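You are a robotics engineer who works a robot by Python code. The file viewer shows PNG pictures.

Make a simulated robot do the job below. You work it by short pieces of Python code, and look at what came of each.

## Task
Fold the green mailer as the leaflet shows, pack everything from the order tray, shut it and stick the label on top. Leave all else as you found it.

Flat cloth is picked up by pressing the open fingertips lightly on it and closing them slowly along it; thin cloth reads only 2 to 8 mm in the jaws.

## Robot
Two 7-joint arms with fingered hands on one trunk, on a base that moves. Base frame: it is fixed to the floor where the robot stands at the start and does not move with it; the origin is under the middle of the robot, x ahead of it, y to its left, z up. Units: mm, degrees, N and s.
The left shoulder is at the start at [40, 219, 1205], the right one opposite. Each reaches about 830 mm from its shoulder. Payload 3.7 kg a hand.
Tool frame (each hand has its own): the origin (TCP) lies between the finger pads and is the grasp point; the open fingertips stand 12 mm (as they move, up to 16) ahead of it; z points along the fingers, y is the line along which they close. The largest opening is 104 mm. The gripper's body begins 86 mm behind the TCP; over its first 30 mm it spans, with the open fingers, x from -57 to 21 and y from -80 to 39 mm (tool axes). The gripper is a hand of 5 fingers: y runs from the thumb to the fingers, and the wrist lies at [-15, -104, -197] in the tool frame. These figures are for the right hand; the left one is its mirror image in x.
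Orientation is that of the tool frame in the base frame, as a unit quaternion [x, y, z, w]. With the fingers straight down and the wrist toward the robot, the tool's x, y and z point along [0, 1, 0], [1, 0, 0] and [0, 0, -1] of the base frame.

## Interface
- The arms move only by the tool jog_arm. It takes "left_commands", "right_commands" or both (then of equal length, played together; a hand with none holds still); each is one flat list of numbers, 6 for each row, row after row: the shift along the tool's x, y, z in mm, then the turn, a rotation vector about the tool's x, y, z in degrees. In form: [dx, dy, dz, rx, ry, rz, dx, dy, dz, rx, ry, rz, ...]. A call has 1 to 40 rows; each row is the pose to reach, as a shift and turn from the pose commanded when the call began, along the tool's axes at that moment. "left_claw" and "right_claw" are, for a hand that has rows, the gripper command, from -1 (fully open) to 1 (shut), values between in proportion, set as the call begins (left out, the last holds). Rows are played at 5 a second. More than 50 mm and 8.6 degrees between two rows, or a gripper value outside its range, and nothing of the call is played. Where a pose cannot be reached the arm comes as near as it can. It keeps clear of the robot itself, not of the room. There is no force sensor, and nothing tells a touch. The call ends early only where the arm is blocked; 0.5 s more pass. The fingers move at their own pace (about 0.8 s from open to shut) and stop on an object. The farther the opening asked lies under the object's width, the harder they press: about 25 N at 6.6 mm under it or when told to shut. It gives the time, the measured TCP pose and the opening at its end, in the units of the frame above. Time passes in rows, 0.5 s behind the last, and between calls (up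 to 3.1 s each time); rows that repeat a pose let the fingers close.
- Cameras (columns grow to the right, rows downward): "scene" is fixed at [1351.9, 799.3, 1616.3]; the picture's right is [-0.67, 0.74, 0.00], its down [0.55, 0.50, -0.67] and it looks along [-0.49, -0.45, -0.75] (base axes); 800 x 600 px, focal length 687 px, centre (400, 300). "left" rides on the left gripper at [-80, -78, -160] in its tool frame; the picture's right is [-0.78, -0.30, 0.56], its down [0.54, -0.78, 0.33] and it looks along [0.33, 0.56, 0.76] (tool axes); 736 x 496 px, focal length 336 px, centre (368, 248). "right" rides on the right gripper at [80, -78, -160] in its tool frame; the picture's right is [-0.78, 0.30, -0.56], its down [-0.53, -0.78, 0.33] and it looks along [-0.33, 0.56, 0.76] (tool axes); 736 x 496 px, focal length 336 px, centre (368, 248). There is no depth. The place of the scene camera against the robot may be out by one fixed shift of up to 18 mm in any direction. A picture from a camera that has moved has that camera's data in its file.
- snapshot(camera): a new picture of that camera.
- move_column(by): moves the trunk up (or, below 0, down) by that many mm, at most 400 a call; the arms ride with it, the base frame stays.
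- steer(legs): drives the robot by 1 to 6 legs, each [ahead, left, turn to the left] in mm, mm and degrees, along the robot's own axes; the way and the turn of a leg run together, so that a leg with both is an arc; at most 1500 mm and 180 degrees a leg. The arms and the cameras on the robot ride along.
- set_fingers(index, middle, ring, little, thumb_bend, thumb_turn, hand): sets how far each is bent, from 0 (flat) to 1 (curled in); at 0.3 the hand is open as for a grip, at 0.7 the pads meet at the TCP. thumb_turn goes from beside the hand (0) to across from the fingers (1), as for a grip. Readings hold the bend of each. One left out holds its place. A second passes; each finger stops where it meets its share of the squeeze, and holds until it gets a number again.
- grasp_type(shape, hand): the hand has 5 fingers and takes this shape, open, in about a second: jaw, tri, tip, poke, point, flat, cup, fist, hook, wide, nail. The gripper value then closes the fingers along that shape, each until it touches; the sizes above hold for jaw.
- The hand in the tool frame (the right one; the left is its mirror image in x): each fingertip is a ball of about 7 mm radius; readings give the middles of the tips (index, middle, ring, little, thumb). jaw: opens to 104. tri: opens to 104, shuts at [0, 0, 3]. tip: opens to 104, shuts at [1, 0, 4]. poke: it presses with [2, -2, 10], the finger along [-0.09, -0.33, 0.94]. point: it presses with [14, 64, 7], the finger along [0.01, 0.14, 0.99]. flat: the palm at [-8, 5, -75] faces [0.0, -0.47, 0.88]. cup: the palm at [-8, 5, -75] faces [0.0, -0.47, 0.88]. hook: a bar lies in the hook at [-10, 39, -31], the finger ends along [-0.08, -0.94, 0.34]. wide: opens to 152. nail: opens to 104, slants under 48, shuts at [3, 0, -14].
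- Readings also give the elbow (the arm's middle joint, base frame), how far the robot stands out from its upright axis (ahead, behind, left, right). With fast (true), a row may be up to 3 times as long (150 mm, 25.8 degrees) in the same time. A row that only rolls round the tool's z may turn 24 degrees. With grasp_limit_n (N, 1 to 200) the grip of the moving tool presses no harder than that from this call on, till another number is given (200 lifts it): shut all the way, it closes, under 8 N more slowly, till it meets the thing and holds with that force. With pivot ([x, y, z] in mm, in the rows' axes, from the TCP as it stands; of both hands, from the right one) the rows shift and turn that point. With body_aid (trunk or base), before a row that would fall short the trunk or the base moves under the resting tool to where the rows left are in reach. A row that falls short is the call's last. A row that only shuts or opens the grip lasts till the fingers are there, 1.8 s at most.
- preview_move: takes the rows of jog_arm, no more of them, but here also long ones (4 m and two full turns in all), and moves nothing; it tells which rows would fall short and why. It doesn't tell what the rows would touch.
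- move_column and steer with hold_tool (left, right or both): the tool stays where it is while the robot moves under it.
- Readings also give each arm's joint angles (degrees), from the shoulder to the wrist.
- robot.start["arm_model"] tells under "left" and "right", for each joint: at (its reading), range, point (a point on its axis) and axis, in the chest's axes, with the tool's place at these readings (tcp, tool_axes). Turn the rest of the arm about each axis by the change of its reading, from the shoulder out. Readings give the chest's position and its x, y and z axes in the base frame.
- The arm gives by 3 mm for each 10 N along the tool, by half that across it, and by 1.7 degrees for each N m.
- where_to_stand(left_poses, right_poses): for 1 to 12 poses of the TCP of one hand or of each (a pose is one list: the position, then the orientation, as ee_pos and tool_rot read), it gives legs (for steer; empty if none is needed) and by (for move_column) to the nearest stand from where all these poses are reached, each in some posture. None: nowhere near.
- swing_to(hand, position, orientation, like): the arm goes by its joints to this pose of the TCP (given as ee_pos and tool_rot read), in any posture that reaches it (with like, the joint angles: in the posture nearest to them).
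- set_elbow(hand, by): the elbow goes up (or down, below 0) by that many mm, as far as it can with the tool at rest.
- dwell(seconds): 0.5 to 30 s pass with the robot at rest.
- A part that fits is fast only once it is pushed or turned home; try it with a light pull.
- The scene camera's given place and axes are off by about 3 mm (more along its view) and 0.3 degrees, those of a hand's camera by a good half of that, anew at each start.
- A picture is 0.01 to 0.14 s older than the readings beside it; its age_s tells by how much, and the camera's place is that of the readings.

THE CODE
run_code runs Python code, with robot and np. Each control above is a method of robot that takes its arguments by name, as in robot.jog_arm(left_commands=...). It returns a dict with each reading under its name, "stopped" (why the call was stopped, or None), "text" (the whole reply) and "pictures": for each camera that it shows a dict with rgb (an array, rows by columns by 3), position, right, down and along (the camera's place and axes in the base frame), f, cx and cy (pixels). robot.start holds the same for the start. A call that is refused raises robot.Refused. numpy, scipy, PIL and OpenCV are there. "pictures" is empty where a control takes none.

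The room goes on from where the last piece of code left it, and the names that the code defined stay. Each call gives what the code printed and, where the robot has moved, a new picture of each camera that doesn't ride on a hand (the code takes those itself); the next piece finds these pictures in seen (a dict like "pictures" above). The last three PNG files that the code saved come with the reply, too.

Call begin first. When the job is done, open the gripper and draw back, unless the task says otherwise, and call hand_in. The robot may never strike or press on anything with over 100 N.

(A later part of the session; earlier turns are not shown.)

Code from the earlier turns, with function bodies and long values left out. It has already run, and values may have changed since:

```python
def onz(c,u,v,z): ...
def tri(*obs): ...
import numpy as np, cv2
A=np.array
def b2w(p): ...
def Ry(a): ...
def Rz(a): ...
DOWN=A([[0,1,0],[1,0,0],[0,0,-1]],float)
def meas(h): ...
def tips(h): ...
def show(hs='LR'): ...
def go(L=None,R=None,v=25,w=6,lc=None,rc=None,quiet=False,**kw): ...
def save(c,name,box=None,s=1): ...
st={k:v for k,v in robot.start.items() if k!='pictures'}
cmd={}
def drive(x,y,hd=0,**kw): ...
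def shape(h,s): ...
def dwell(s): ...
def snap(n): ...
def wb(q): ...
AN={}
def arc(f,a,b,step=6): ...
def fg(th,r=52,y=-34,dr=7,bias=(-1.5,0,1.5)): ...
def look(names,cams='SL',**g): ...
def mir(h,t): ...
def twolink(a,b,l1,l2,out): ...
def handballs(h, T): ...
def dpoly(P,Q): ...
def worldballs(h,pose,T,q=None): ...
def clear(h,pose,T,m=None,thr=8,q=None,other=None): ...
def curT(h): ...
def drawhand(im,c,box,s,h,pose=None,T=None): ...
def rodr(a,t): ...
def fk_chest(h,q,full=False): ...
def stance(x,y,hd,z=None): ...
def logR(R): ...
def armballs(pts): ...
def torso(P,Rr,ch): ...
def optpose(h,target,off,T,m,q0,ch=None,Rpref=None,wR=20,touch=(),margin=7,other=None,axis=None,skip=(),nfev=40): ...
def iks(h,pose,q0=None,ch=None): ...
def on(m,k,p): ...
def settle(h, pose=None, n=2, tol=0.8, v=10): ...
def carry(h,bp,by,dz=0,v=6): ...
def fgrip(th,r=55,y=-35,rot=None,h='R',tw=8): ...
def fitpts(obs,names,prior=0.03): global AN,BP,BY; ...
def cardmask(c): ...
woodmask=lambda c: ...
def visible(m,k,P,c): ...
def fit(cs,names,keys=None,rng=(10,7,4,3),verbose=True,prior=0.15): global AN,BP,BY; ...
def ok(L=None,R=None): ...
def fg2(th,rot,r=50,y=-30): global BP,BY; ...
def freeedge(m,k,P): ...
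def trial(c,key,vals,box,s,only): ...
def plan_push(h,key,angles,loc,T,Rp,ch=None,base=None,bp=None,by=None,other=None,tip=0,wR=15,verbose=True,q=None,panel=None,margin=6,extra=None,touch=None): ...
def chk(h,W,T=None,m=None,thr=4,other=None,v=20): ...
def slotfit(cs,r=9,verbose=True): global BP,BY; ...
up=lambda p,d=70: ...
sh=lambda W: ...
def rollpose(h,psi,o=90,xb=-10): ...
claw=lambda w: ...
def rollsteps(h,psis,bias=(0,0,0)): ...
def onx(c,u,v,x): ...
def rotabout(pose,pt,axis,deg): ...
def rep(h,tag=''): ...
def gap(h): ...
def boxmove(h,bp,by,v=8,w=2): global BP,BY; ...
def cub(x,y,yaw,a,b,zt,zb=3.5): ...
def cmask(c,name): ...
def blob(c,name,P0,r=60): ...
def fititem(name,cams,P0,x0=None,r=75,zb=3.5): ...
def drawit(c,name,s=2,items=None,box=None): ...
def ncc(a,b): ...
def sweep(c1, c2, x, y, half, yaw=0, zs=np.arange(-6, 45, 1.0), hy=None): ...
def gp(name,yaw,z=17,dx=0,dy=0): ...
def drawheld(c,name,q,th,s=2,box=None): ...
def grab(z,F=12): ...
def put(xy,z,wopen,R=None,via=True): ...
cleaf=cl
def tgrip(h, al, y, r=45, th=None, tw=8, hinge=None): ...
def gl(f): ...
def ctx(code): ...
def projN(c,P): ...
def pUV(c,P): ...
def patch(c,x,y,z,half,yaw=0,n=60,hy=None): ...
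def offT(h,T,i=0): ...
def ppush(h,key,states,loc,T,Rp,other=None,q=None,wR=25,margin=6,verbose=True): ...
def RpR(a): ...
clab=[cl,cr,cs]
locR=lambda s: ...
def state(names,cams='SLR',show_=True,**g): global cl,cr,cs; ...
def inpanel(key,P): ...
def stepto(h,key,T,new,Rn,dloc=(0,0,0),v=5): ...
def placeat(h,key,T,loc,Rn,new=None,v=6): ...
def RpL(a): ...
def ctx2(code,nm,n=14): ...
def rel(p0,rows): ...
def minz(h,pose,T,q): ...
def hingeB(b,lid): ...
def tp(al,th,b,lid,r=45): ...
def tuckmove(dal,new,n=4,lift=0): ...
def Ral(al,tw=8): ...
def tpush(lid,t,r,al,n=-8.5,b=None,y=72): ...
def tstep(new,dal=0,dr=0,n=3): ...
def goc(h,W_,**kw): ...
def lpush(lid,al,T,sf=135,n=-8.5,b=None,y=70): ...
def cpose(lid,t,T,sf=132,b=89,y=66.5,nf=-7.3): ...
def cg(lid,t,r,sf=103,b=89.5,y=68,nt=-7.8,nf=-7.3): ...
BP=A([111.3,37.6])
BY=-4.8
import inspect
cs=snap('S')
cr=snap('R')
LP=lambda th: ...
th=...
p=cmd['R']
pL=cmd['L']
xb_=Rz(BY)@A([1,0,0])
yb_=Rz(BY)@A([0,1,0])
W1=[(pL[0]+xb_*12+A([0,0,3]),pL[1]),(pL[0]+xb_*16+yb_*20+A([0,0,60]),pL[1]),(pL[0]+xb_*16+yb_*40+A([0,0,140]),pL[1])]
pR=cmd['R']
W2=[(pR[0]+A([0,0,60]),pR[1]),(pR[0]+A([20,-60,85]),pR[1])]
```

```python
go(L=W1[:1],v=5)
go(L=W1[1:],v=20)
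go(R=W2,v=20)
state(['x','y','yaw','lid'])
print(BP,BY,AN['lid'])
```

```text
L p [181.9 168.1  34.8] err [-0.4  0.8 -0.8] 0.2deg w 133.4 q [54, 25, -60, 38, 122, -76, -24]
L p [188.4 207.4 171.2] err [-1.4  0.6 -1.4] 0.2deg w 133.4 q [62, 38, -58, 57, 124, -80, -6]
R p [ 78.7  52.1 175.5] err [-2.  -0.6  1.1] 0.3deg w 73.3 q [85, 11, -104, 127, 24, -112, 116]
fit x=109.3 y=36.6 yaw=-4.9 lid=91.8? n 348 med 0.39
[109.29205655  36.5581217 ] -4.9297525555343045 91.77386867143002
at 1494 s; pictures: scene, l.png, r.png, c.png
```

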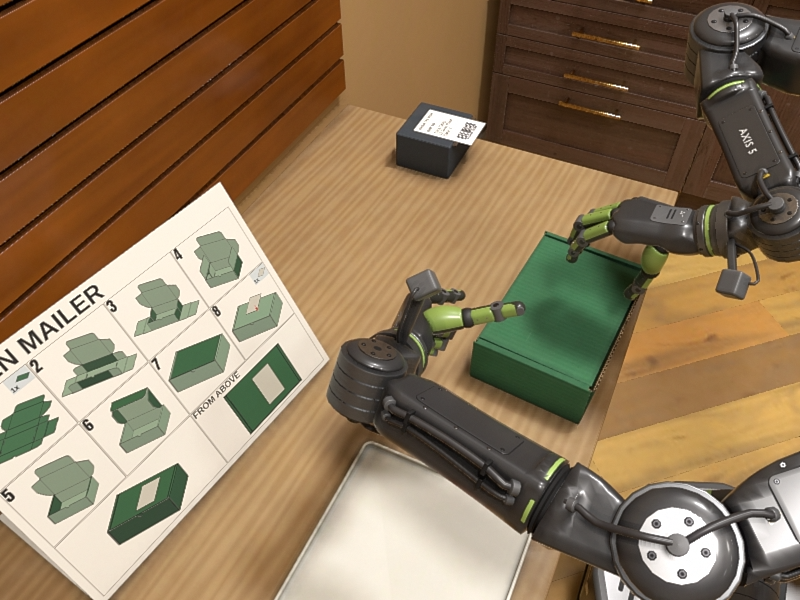

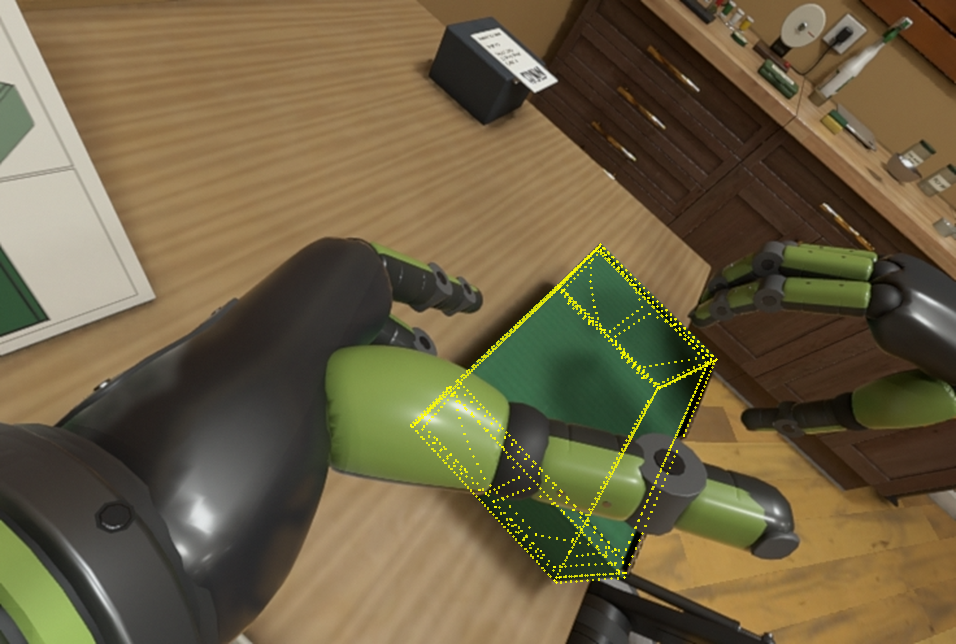

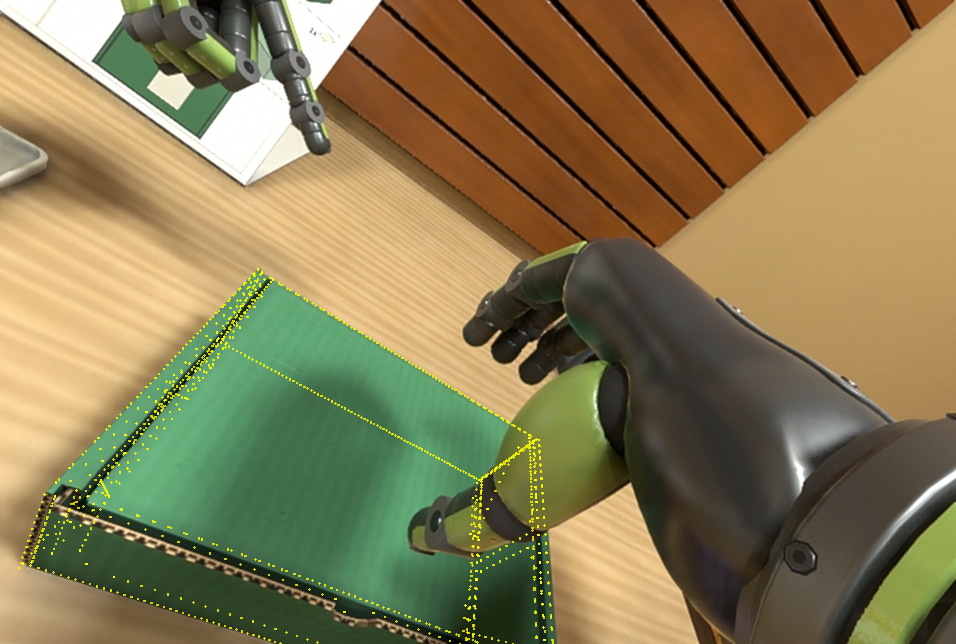

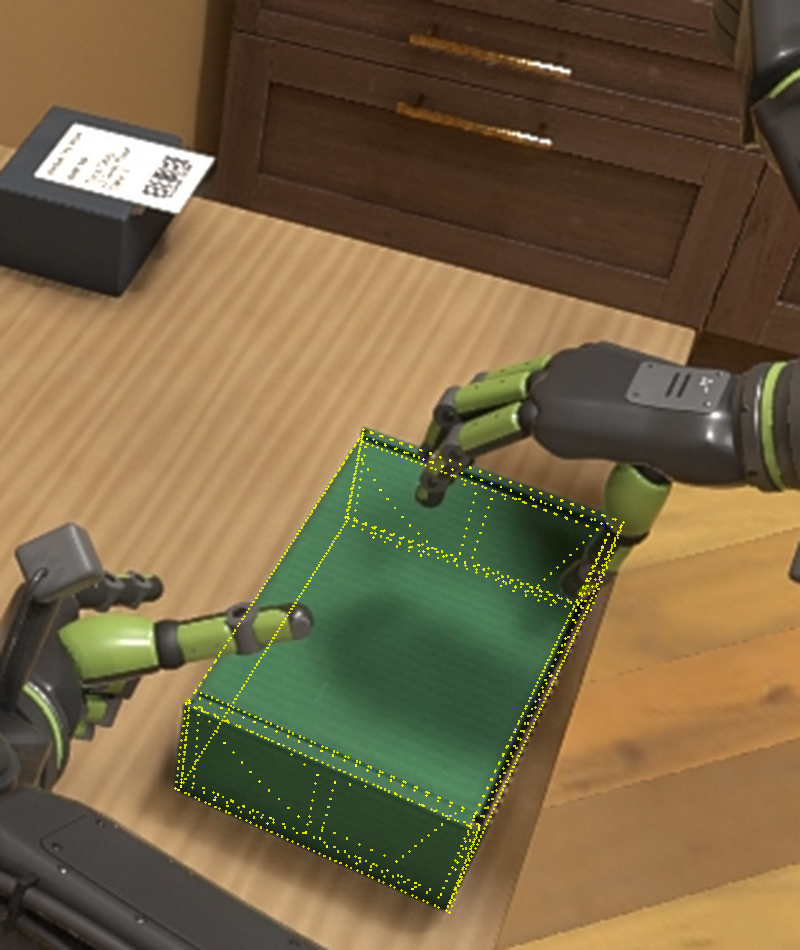

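```python
import os,glob
print(sorted((f,os.path.getsize(f)) for f in glob.glob('*.png')))
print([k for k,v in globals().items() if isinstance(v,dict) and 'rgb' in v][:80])
save(cr,'r.png',None,1.6)
save(cs,'c.png',(380,85,510,195),7)
save(clab[0],'l.png',None,1.5)
```

```text
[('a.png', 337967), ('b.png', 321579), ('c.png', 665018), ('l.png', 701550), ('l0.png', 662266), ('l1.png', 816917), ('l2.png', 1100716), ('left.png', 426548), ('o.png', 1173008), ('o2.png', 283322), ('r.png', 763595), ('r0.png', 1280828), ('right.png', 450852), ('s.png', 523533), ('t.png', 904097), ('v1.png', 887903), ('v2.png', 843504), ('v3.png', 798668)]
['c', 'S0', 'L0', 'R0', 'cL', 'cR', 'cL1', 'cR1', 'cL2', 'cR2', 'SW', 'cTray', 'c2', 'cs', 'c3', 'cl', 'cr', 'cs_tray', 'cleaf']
at 1494 s; pictures: r.png, c.png, l.png
```

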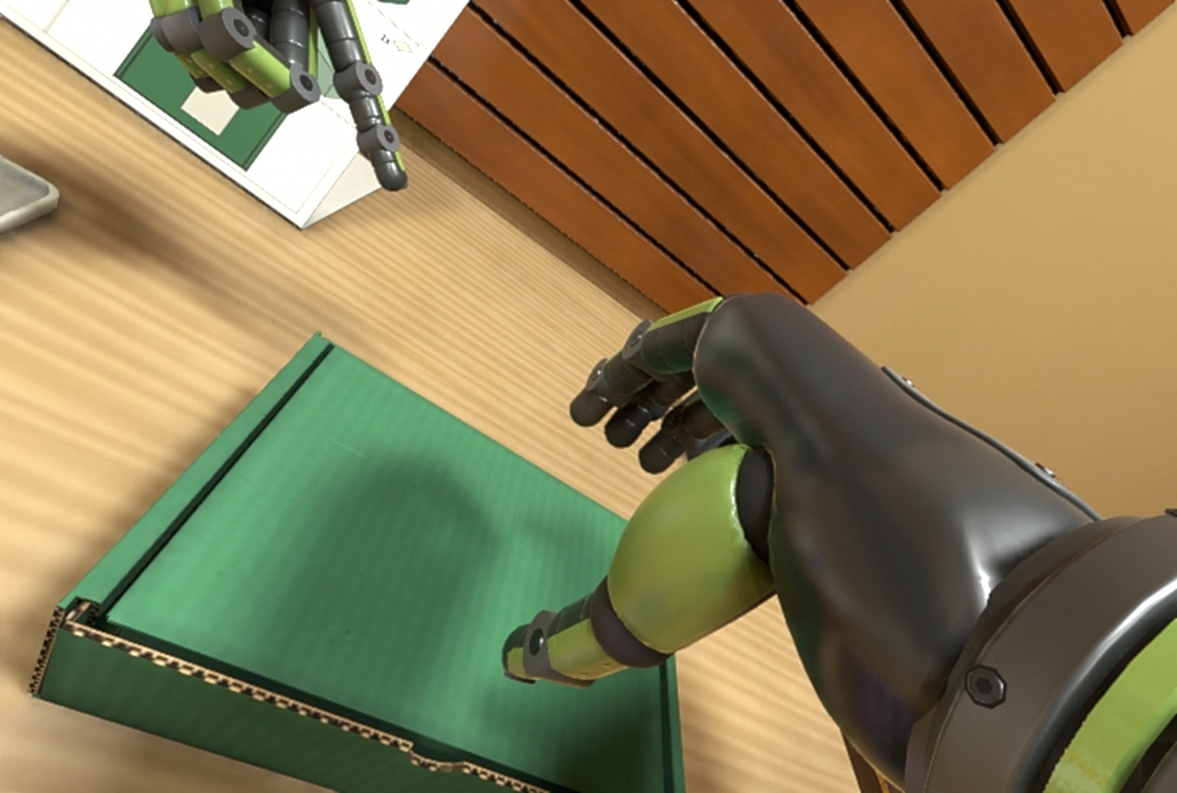

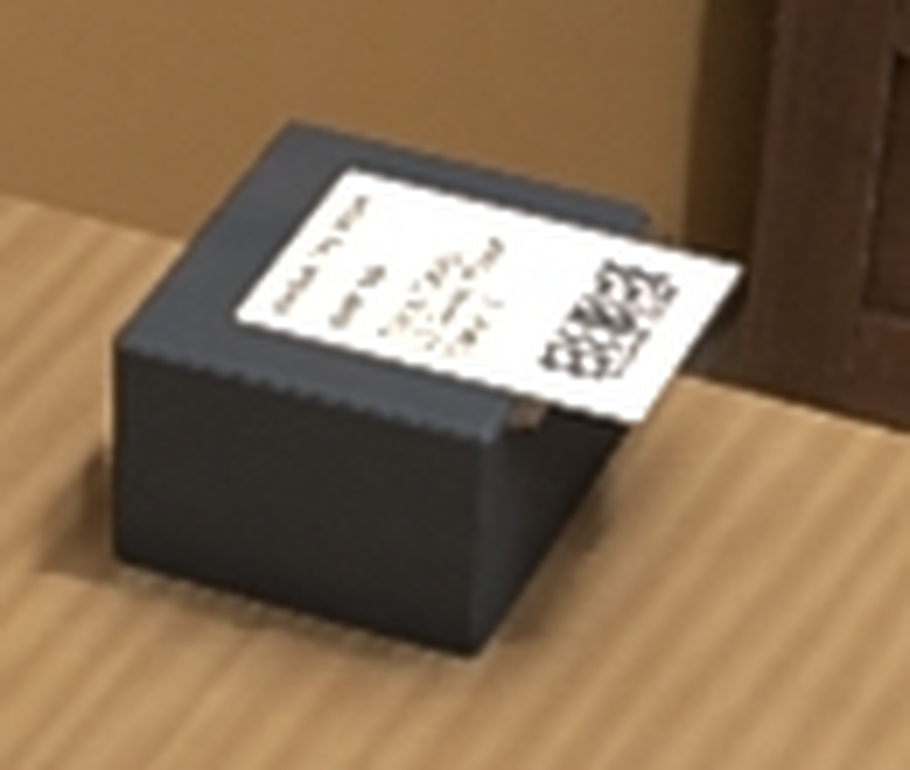

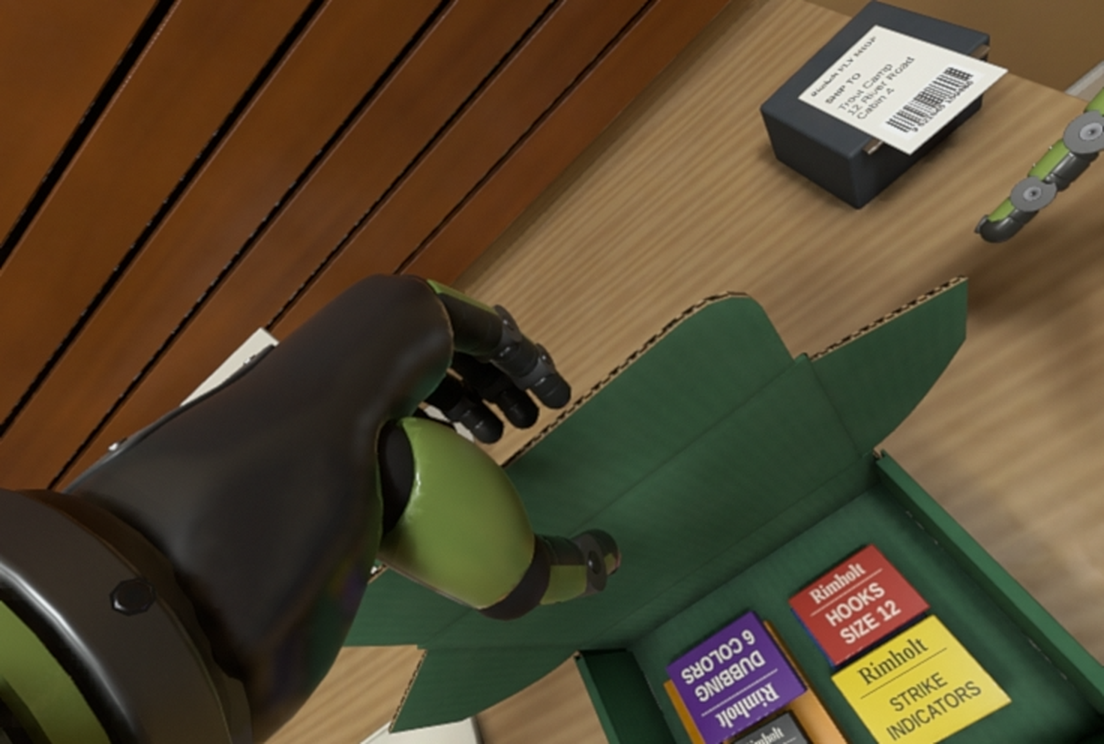

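```python
save(cleaf,'l.png',None,2)
save(cs,'c.png',(180,250,335,450),6)
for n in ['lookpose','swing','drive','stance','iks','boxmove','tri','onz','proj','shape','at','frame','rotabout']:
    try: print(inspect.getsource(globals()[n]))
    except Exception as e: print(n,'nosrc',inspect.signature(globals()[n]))
```

```text
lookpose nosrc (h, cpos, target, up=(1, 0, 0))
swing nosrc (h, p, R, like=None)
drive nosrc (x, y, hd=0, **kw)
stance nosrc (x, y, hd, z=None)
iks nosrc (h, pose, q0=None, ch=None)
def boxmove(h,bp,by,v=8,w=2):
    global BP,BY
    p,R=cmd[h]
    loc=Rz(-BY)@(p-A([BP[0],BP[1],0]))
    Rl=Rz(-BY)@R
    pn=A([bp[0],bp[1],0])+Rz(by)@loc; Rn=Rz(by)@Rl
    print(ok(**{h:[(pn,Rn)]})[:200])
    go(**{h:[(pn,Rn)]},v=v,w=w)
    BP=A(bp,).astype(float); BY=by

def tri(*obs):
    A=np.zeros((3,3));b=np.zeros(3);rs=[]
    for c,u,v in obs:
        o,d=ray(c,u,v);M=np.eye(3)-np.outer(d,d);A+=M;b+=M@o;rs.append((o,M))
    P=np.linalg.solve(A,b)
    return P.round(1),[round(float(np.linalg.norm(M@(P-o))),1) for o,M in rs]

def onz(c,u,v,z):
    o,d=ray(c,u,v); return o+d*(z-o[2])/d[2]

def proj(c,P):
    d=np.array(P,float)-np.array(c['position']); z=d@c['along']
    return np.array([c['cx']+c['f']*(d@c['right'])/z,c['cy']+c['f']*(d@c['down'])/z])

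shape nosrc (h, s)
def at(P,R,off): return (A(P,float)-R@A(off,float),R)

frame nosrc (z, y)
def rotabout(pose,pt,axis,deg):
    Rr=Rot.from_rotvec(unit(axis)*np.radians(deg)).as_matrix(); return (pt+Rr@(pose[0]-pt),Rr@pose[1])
at 1494 s; pictures: l.png, c.png
```

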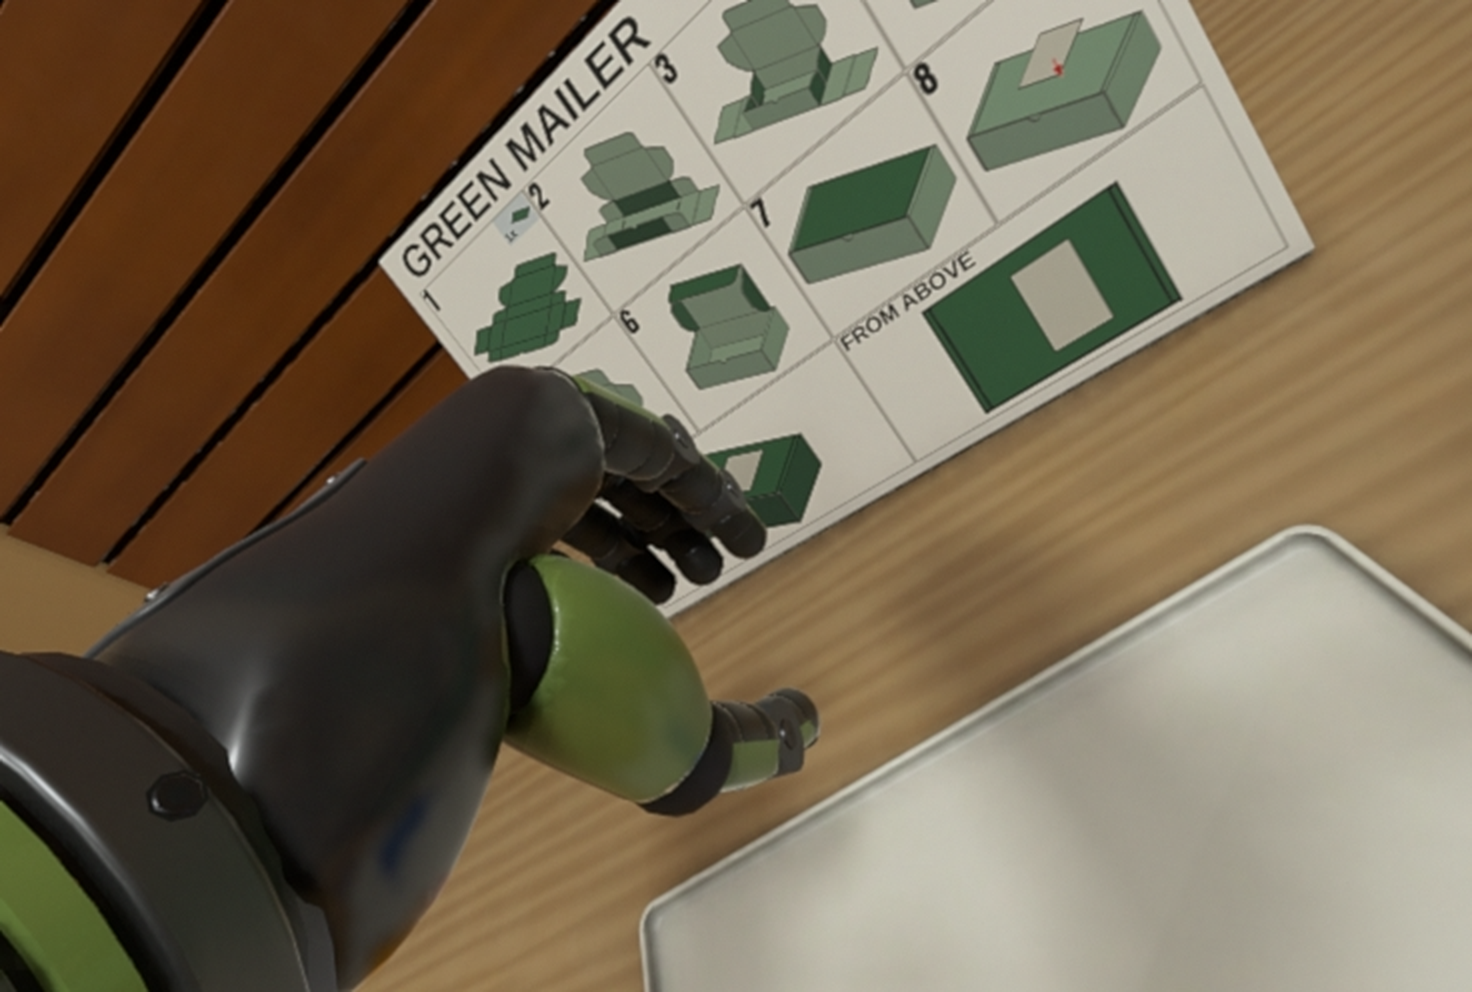

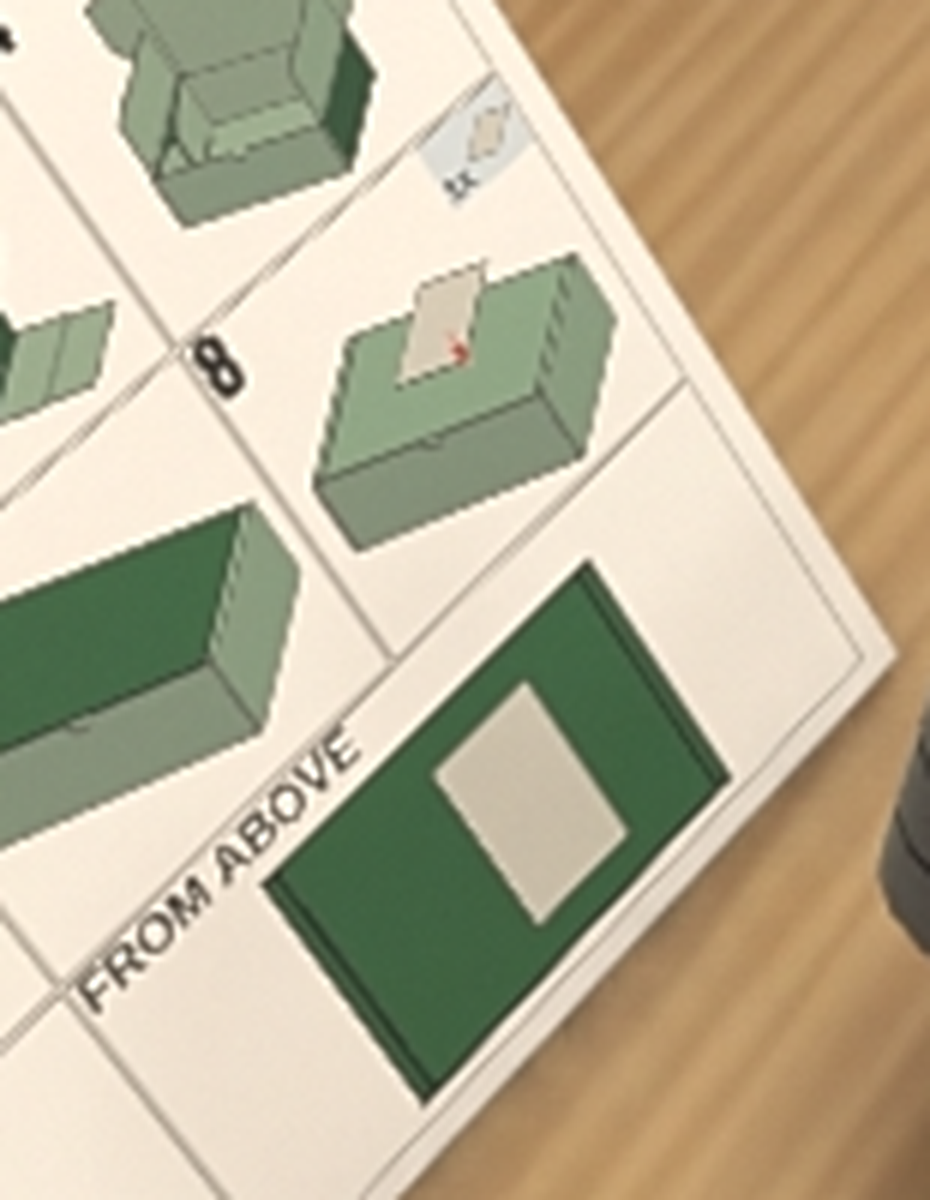

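```python
import cv2
src=np.float32([[922,311],[1117,182],[1183,299],[988,413]]); dst=np.float32([[81,128],[81,-128],[-81,-128],[-81,128]])
H=cv2.getPerspectiveTransform(src,dst)
q_=cv2.perspectiveTransform(np.float32([[[1011,279],[1068,240],[1113,316],[1057,351]]]),H)[0]; print(q_.round(1),q_.mean(0))
src=np.float32([[263,882],[588,561],[731,778],[426,1104]])
H=cv2.getPerspectiveTransform(src,dst)
q_=cv2.perspectiveTransform(np.float32([[[433,773],[527,680],[629,832],[539,927]]]),H)[0]; print(q_.round(1),q_.mean(0))
for u,v in ((720,228),(790,245),(680,218)): print('cab',onz(cs,u,v,-801).round())
c0=clab[0]
S_=lambda u,v:(cs,380+u/7,85+v/7); L_=lambda u,v:(c0,u/1.5,v/1.5)
for nm,a,b in (('FL',(641,422),(909,154)),('FR',(745,267),(1007,69)),('BL',(235,316),(798,98)),('BR',(349,168),(876,25)),('dispFLtop',(490,440),(857,155)),('dispFLbot',(477,657),(859,209)),('dispBLtop',(114,345),(760,108))):
    print(nm,tri(S_(*a),L_(*b)))
print(np.round(cmd['L'][1],2),np.round(cmd['R'][1],2))
print(st['stands out'])
```

```text
[[ 53.1  20.3]
 [ 55.2 -54.8]
 [-54.6 -55.1]
 [-56.4  18.5]] [ -0.6736555 -17.787033 ]
[[ 56.   17.6]
 [ 55.6 -57.7]
 [-56.7 -57.2]
 [-56.7  18.5]] [ -0.46500587 -19.693048  ]
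cab [ -201. -1376.  -801.]
cab [ -429. -1387.  -801.]
cab [  -64. -1372.  -801.]
FL (array([ 372.5, -271.1,   75.9]), [0.5, 0.5])
FR (array([ 371.7, -345.2,   78.9]), [0.8, 0.8])
BL (array([ 487.9, -271.6,   74.7]), [0.1, 0.1])
BR (array([ 487.8, -348.1,   75.7]), [0.3, 0.3])
dispFLtop (array([ 408.5, -258.4,   67. ]), [0.2, 0.2])
dispFLbot (array([ 406.6, -251.7,    2.5]), [0.5, 0.5])
dispBLtop (array([ 514.3, -251.7,   70.5]), [0.2, 0.2])
[[ 0.22  0.76 -0.62]
 [ 0.48 -0.63 -0.61]
 [-0.85 -0.17 -0.5 ]] [[ 0.09  0.92  0.39]
 [ 1.   -0.08 -0.03]
 [ 0.    0.39 -0.92]]
[614.0, 315.0, 475.0, 332.0]
at 1494 s; pictures: none, as the robot has not moved
```

```python
drive(-320,-110,0)
show()
shape('R','jaw')
for al in (45,55,60,65,70,75):
    R_=Ry(-al)@DOWN
    p=(A([385,-309,76.]),R_)
    wr=p[0]+R_@A([-15,-104,-197.])
    try: r_=iks('R',p)
    except Exception as e: r_=e
    print(al,wr.round(),r_)
print(st['chest position'], b2w(st['chest position']))
```

```text
drive None [-322.4 -111. ] -0.4
L p [201.3  46.5 170.5] err [0. 0. 0.] 0.0deg w 133.4 q [62, 38, -58, 57, 124, -81, -7]
R p [  91.1 -106.7  175.4] err [0. 0. 0.] 0.0deg w 73.3 q [85, 11, -104, 127, 24, -112, 116]
45 [ 172. -324.  142.] (array([  66.87090532,   31.9991073 , -101.91734487,   70.34892265,  -30.58051463,  -45.6808085 ,  123.03048526]), 0.4)
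55 [ 164. -324.  104.] (array([ 61.15154801,  29.95644726, -99.3101096 ,  65.45098172, -47.48955952, -51.62988607, 133.69596739]), 0.4)
60 [ 162. -324.   84.] (array([ 53.27362592,  28.43990588, -87.42967491,  61.5460189 , -61.05816059, -50.61857581, 135.51510746]), 0.5)
65 [ 163. -324.   65.] (array([ 50.73155011,  26.00947137, -85.20016684,  56.50697233, -69.94211342, -53.5217475 , 141.45931892]), 0.5)
70 [ 164. -324.   46.] (array([ 50.15243265,  23.00708855, -86.75451329,  50.05579316, -75.57381483, -58.37554616, 148.11331463]), 0.5)
75 [ 168. -324.   27.] (array([  54.01023717,   18.65552622, -101.17618342,   41.55853012,  -69.41038075,  -67.8175755 ,  156.18978503]), 0.5)
[441.4, 898.0, 1201.9] [-318.94739667 -108.80297862  400.9       ]
at 1497 s; pictures: scene
```

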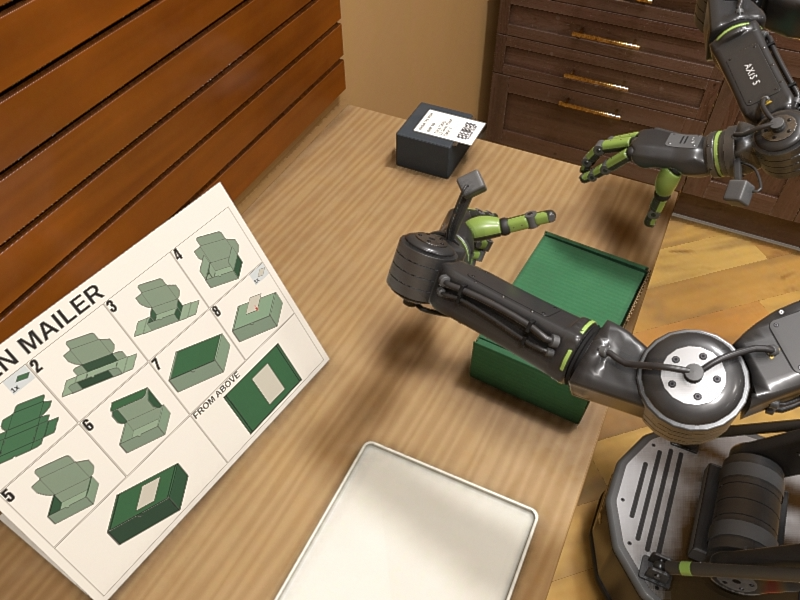

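```python
W=[(A([150,-200,175.]),Ry(-35)@DOWN),(A([270,-309,130.]),Ry(-55)@DOWN)]
chk('R',W)
goc('R',W,v=30,w=7)
shape('R','tri'); print(curT('R'))
go(R=[cmd['R']],rc=1,grasp_limit_n=200); dwell(1); print(curT('R'), st['right_width'])
cr0=snap('R'); save(cr0,'r0.png',None,1.3)
go(R=[cmd['R']],rc=claw(40)); dwell(1); print(curT('R'), st['right_width'])
cr=snap('R'); cl=snap('L'); cs=snap('S'); save(cr,'r.png',None,1.5); save(cl,'l.png',None,1.5)
```

```text
every row is in reach right fingertips at the last pose, as now bent (base frame): [[438.0, 245.0, 971.0], [423.0, 236.0, 976.0], [407.0, 235.0, 978.0], [387.0, 246.0, 988.0], [413.0, 306.0, 880.0]]
R p [ 271.2 -306.4  130.3] err [1.2 2.6 0.3] 0.5deg w 103.0 q [78, 43, -123, 103, -36, -75, 129]
[[  8.6  54.8   4.1]
 [ -9.1  59.1   3.3]
 [-25.4  -7.  -52.7]
 [-37.   -9.1 -56.7]
 [ -0.7 -60.2   2.3]]
R p [ 270.7 -307.   129.8] err [ 0.7  2.  -0.2] 0.5deg w 16.9 q [78, 43, -123, 103, -36, -75, 129]
[[  8.8  31.6   3.6]
 [ -9.2   3.5   4.8]
 [-25.6  -7.  -54.7]
 [-35.9  -8.1 -62.1]
 [  1.3  -4.7   4.1]] 7.3
R p [ 270.7 -307.   129.8] err [ 0.7  2.  -0.2] 0.5deg w 39.0 q [78, 43, -123, 103, -36, -75, 129]
[[  8.4  27.1   4.2]
 [ -6.9  27.2   3.9]
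 [-25.6  -7.  -54.7]
 [-35.9  -8.1 -62.1]
 [ -0.6 -28.3   3.1]] 39.0
at 1509 s; pictures: scene, r0.png, r.png, l.png
```

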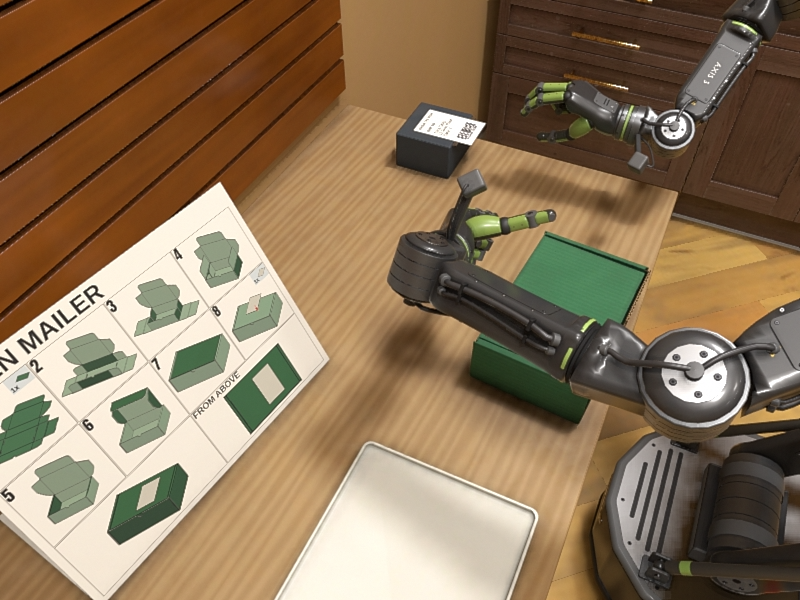

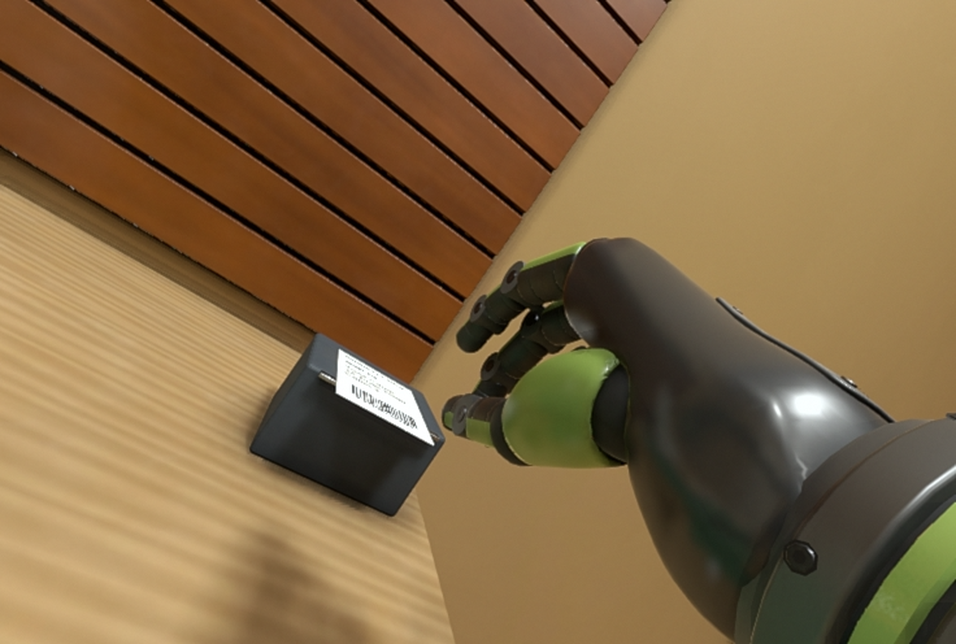

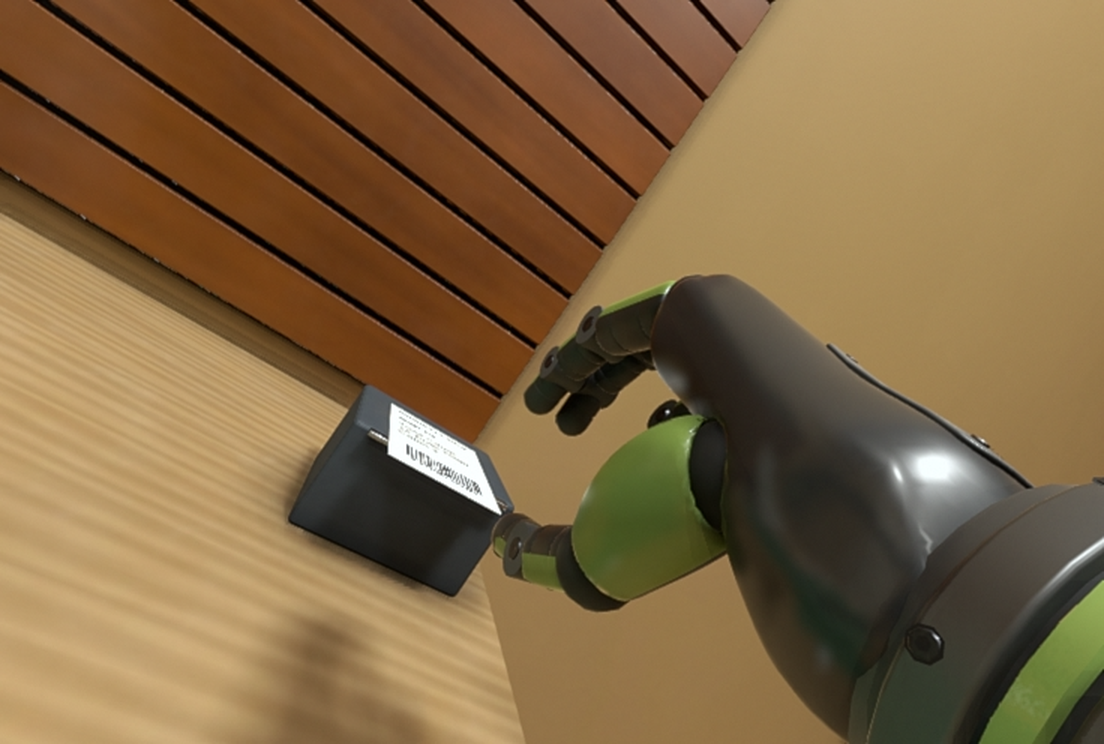

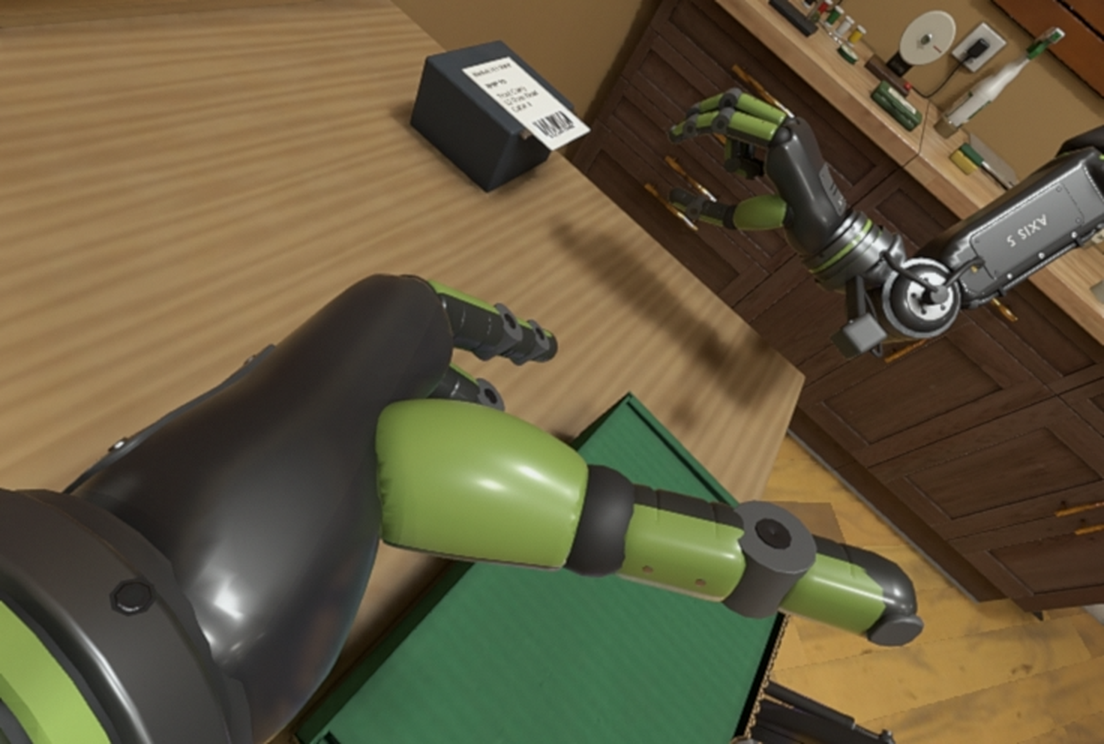

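```python
go(R=[cmd['R']],rc=claw(20),quiet=True); dwell(0.5); print(curT('R').tolist(), st['right_width'])
go(R=[cmd['R']],rc=1,quiet=True); dwell(1); print(curT('R').tolist(), st['right_width'])
shape('R','jaw')
go(R=[cmd['R']],rc=claw(24),quiet=True); dwell(0.5); print(curT('R').tolist(), st['right_width'])
go(R=[cmd['R']],rc=1,quiet=True); dwell(1); print(curT('R').tolist(), st['right_width'])
go(R=[cmd['R']],rc=claw(60),quiet=True); dwell(0.5); print(curT('R').tolist(), st['right_width'])
cr=snap('R'); cl=snap('L'); cs=snap('S')
save(cr,'r.png',(180,245,360,410),6); save(cl,'l.png',(265,15,405,135),7)
```

```text
[[8.6, 17.0, 4.2], [-9.1, 16.8, 3.9], [-25.1, -6.9, -55.3], [-35.7, -8.3, -63.0], [-1.0, -18.2, 2.3]] 20.3
[[7.6, 0.8, 1.8], [-10.1, -4.8, -2.0], [-24.9, -5.6, -65.0], [-36.3, -7.3, -68.7], [1.5, 15.4, -5.2]] 0.2
[[6.2, 18.9, 4.5], [-11.0, 19.3, 3.7], [-27.0, 19.2, 1.1], [-43.6, 22.1, -12.4], [0.5, -20.9, 3.4]] 22.8
[[7.7, 0.2, 2.9], [-11.4, 4.5, 2.7], [-28.2, 3.5, 0.6], [-43.2, 4.2, -11.9], [-1.6, 6.5, -0.3]] 0.0
[[6.8, 37.6, 3.2], [-10.8, 37.3, 4.5], [-27.6, 36.4, 0.5], [-42.3, 38.5, -12.5], [-0.3, -38.5, 2.6]] 58.8
at 1521 s; pictures: scene, r.png, l.png
```

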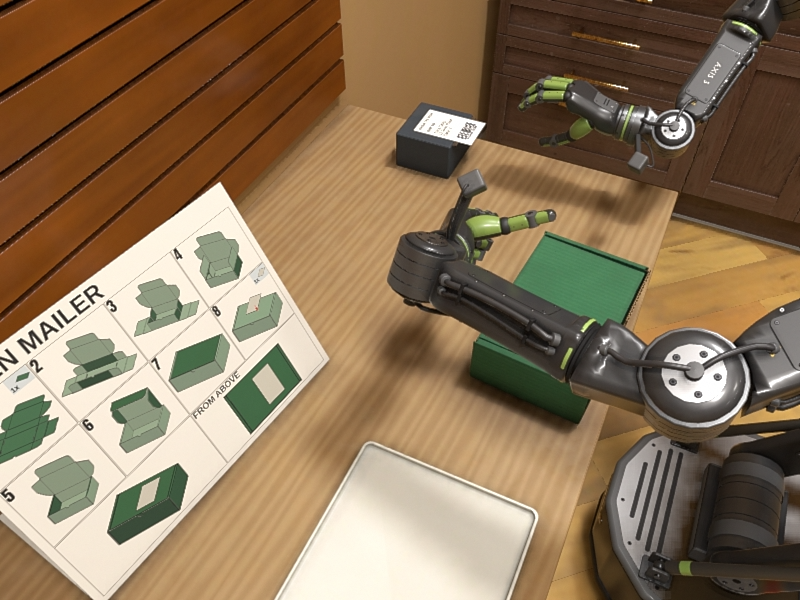

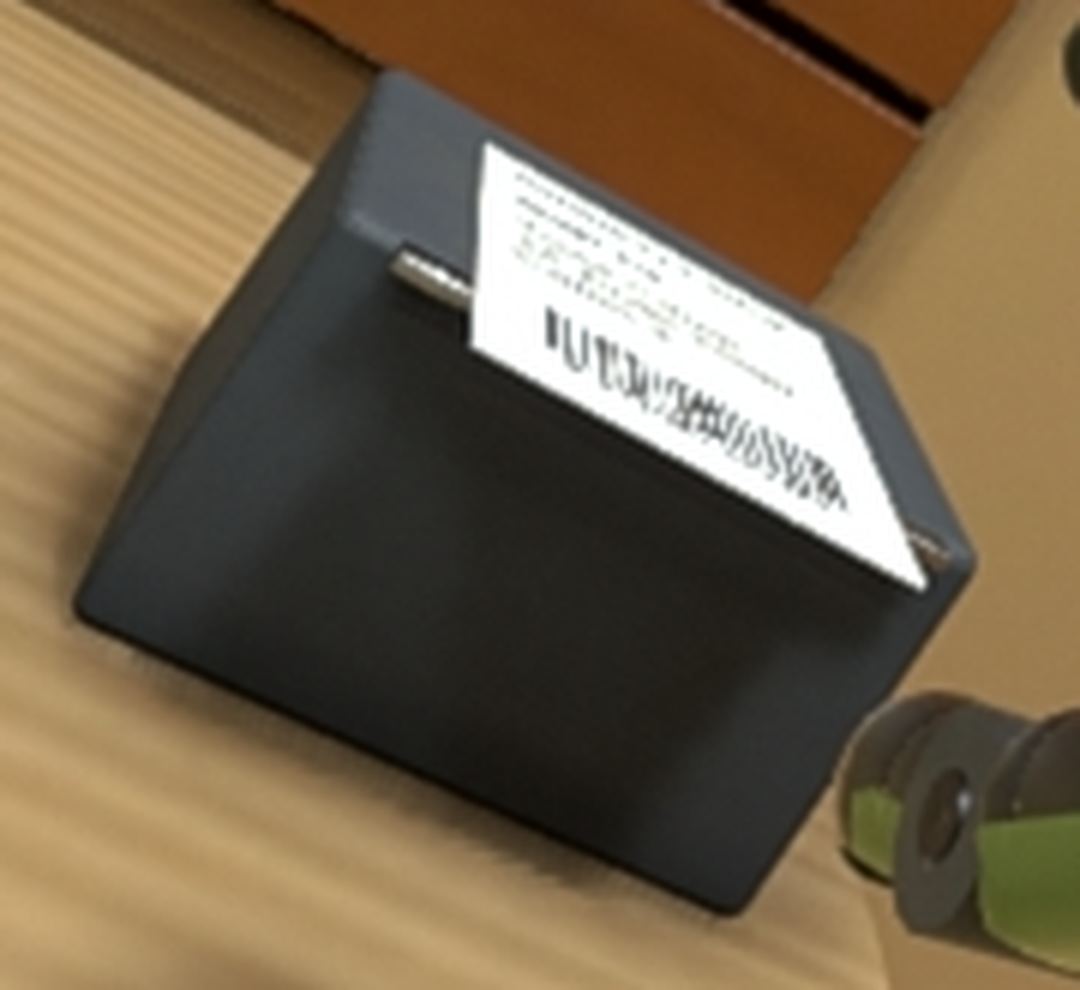

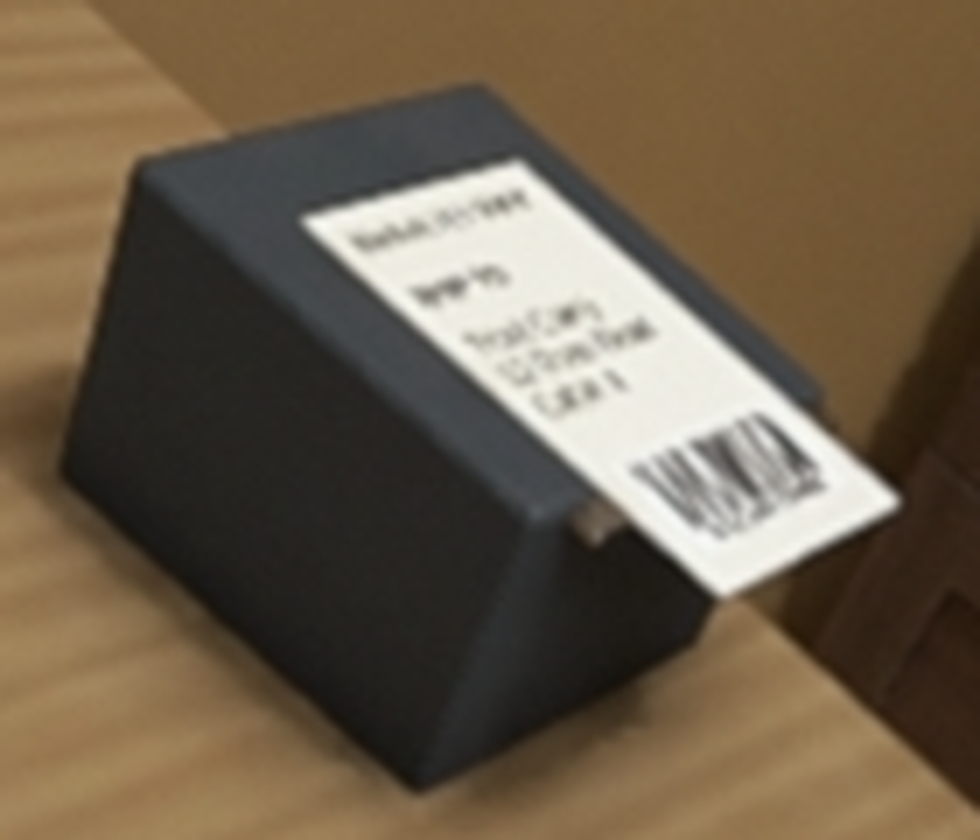

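```python
R_=lambda u,v:(cr,180+u/6,245+v/6); L2_=lambda u,v:(cl,265+u/7,15+v/7)
D={'FL':((471,347),(724,598),(641,422)),'FR':((928,590),(903,501),(745,267)),'BL':((486,141),(299,217),(235,316)),'BR':((812,328),(523,158),(349,168)),'barL':((395,265),(590,535),(530,420)),'dFLbot':((74,612),(418,795),(477,657)),'dFRbot':((738,917),(700,640),None)}
LAB={}
for k,(a,b,c_) in D.items():
    print(k,'RL',tri(R_(*a),L2_(*b)), 'RLS',tri(R_(*a),L2_(*b),S_(*c_)) if c_ else '')
    LAB[k]=tri(R_(*a),L2_(*b))[0]
print(np.linalg.norm(LAB['FL']-LAB['FR']),np.linalg.norm(LAB['FL']-LAB['BL']),np.linalg.norm(LAB['BR']-LAB['BL']),np.linalg.norm(LAB['BR']-LAB['FR']))
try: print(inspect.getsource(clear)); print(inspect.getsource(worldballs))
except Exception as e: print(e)
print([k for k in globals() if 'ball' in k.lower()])
```

```text
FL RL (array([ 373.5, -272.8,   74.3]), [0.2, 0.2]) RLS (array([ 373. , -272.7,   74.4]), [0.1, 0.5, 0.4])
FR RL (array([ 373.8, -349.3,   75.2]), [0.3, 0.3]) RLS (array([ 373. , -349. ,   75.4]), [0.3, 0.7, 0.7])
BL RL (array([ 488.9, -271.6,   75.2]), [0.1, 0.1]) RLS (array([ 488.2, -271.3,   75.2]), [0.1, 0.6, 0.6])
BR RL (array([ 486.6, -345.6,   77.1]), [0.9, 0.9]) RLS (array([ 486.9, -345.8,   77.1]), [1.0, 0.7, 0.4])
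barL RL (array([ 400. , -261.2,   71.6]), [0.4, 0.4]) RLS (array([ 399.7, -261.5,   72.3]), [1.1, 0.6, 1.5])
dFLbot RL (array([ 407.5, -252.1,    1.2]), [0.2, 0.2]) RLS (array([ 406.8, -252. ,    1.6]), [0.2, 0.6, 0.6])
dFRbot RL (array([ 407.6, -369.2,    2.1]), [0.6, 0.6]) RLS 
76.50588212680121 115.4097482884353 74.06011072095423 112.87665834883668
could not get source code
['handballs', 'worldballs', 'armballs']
at 1521 s; pictures: none, as the robot has not moved
```

```python
RG=Ry(-62)@DOWN@Rz(-8)
PG=A([386,-310.5,76.8])
go(R=[cmd['R']],rc=claw(30),quiet=True)
W=[(PG+A([-70,0,25]),RG),(PG+A([-42,0,0]),RG)]
chk('R',W+[(PG,RG)],thr=25)
goc('R',W,v=15,w=4)
settle('R')
print(np.round(tips('R'),1))
cr=snap('R'); cl=snap('L'); cs=snap('S')
save(cr,'r.png',None,1.5); save(cl,'l.png',(265,0,736,300),2.6)
```

```text
row 6 / 8 [ 372. -310.   77.] disp/indT:18 disp/midT:19 disp/rinT:24
  row 7 / 8 [ 386. -310.   77.] disp/indT:10 disp/midT:12 disp/rinT:17 disp/indM:18 disp/midM:21 disp/thT:24
every row is in reach right fingertips at the last pose, as now bent (base frame): [[468.0, 154.0, 893.0], [452.0, 148.0, 896.0], [436.0, 145.0, 900.0], [419.0, 149.0, 910.0], [450.0, 170.0, 856.0]]
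R p [ 345.2 -309.4   74.1] err [ 1.2  1.1 -2.7] 0.5deg w 29.5 q [68, 32, -120, 72, -50, -66, 140]
[[ 357.3 -302.6   91.3]
 [ 359.1 -318.9   94.5]
 [ 357.1 -336.2   98.7]
 [ 349.  -350.8  107.9]
 [ 337.1 -314.5   54.2]]
at 1525 s; pictures: scene, r.png, l.png
```

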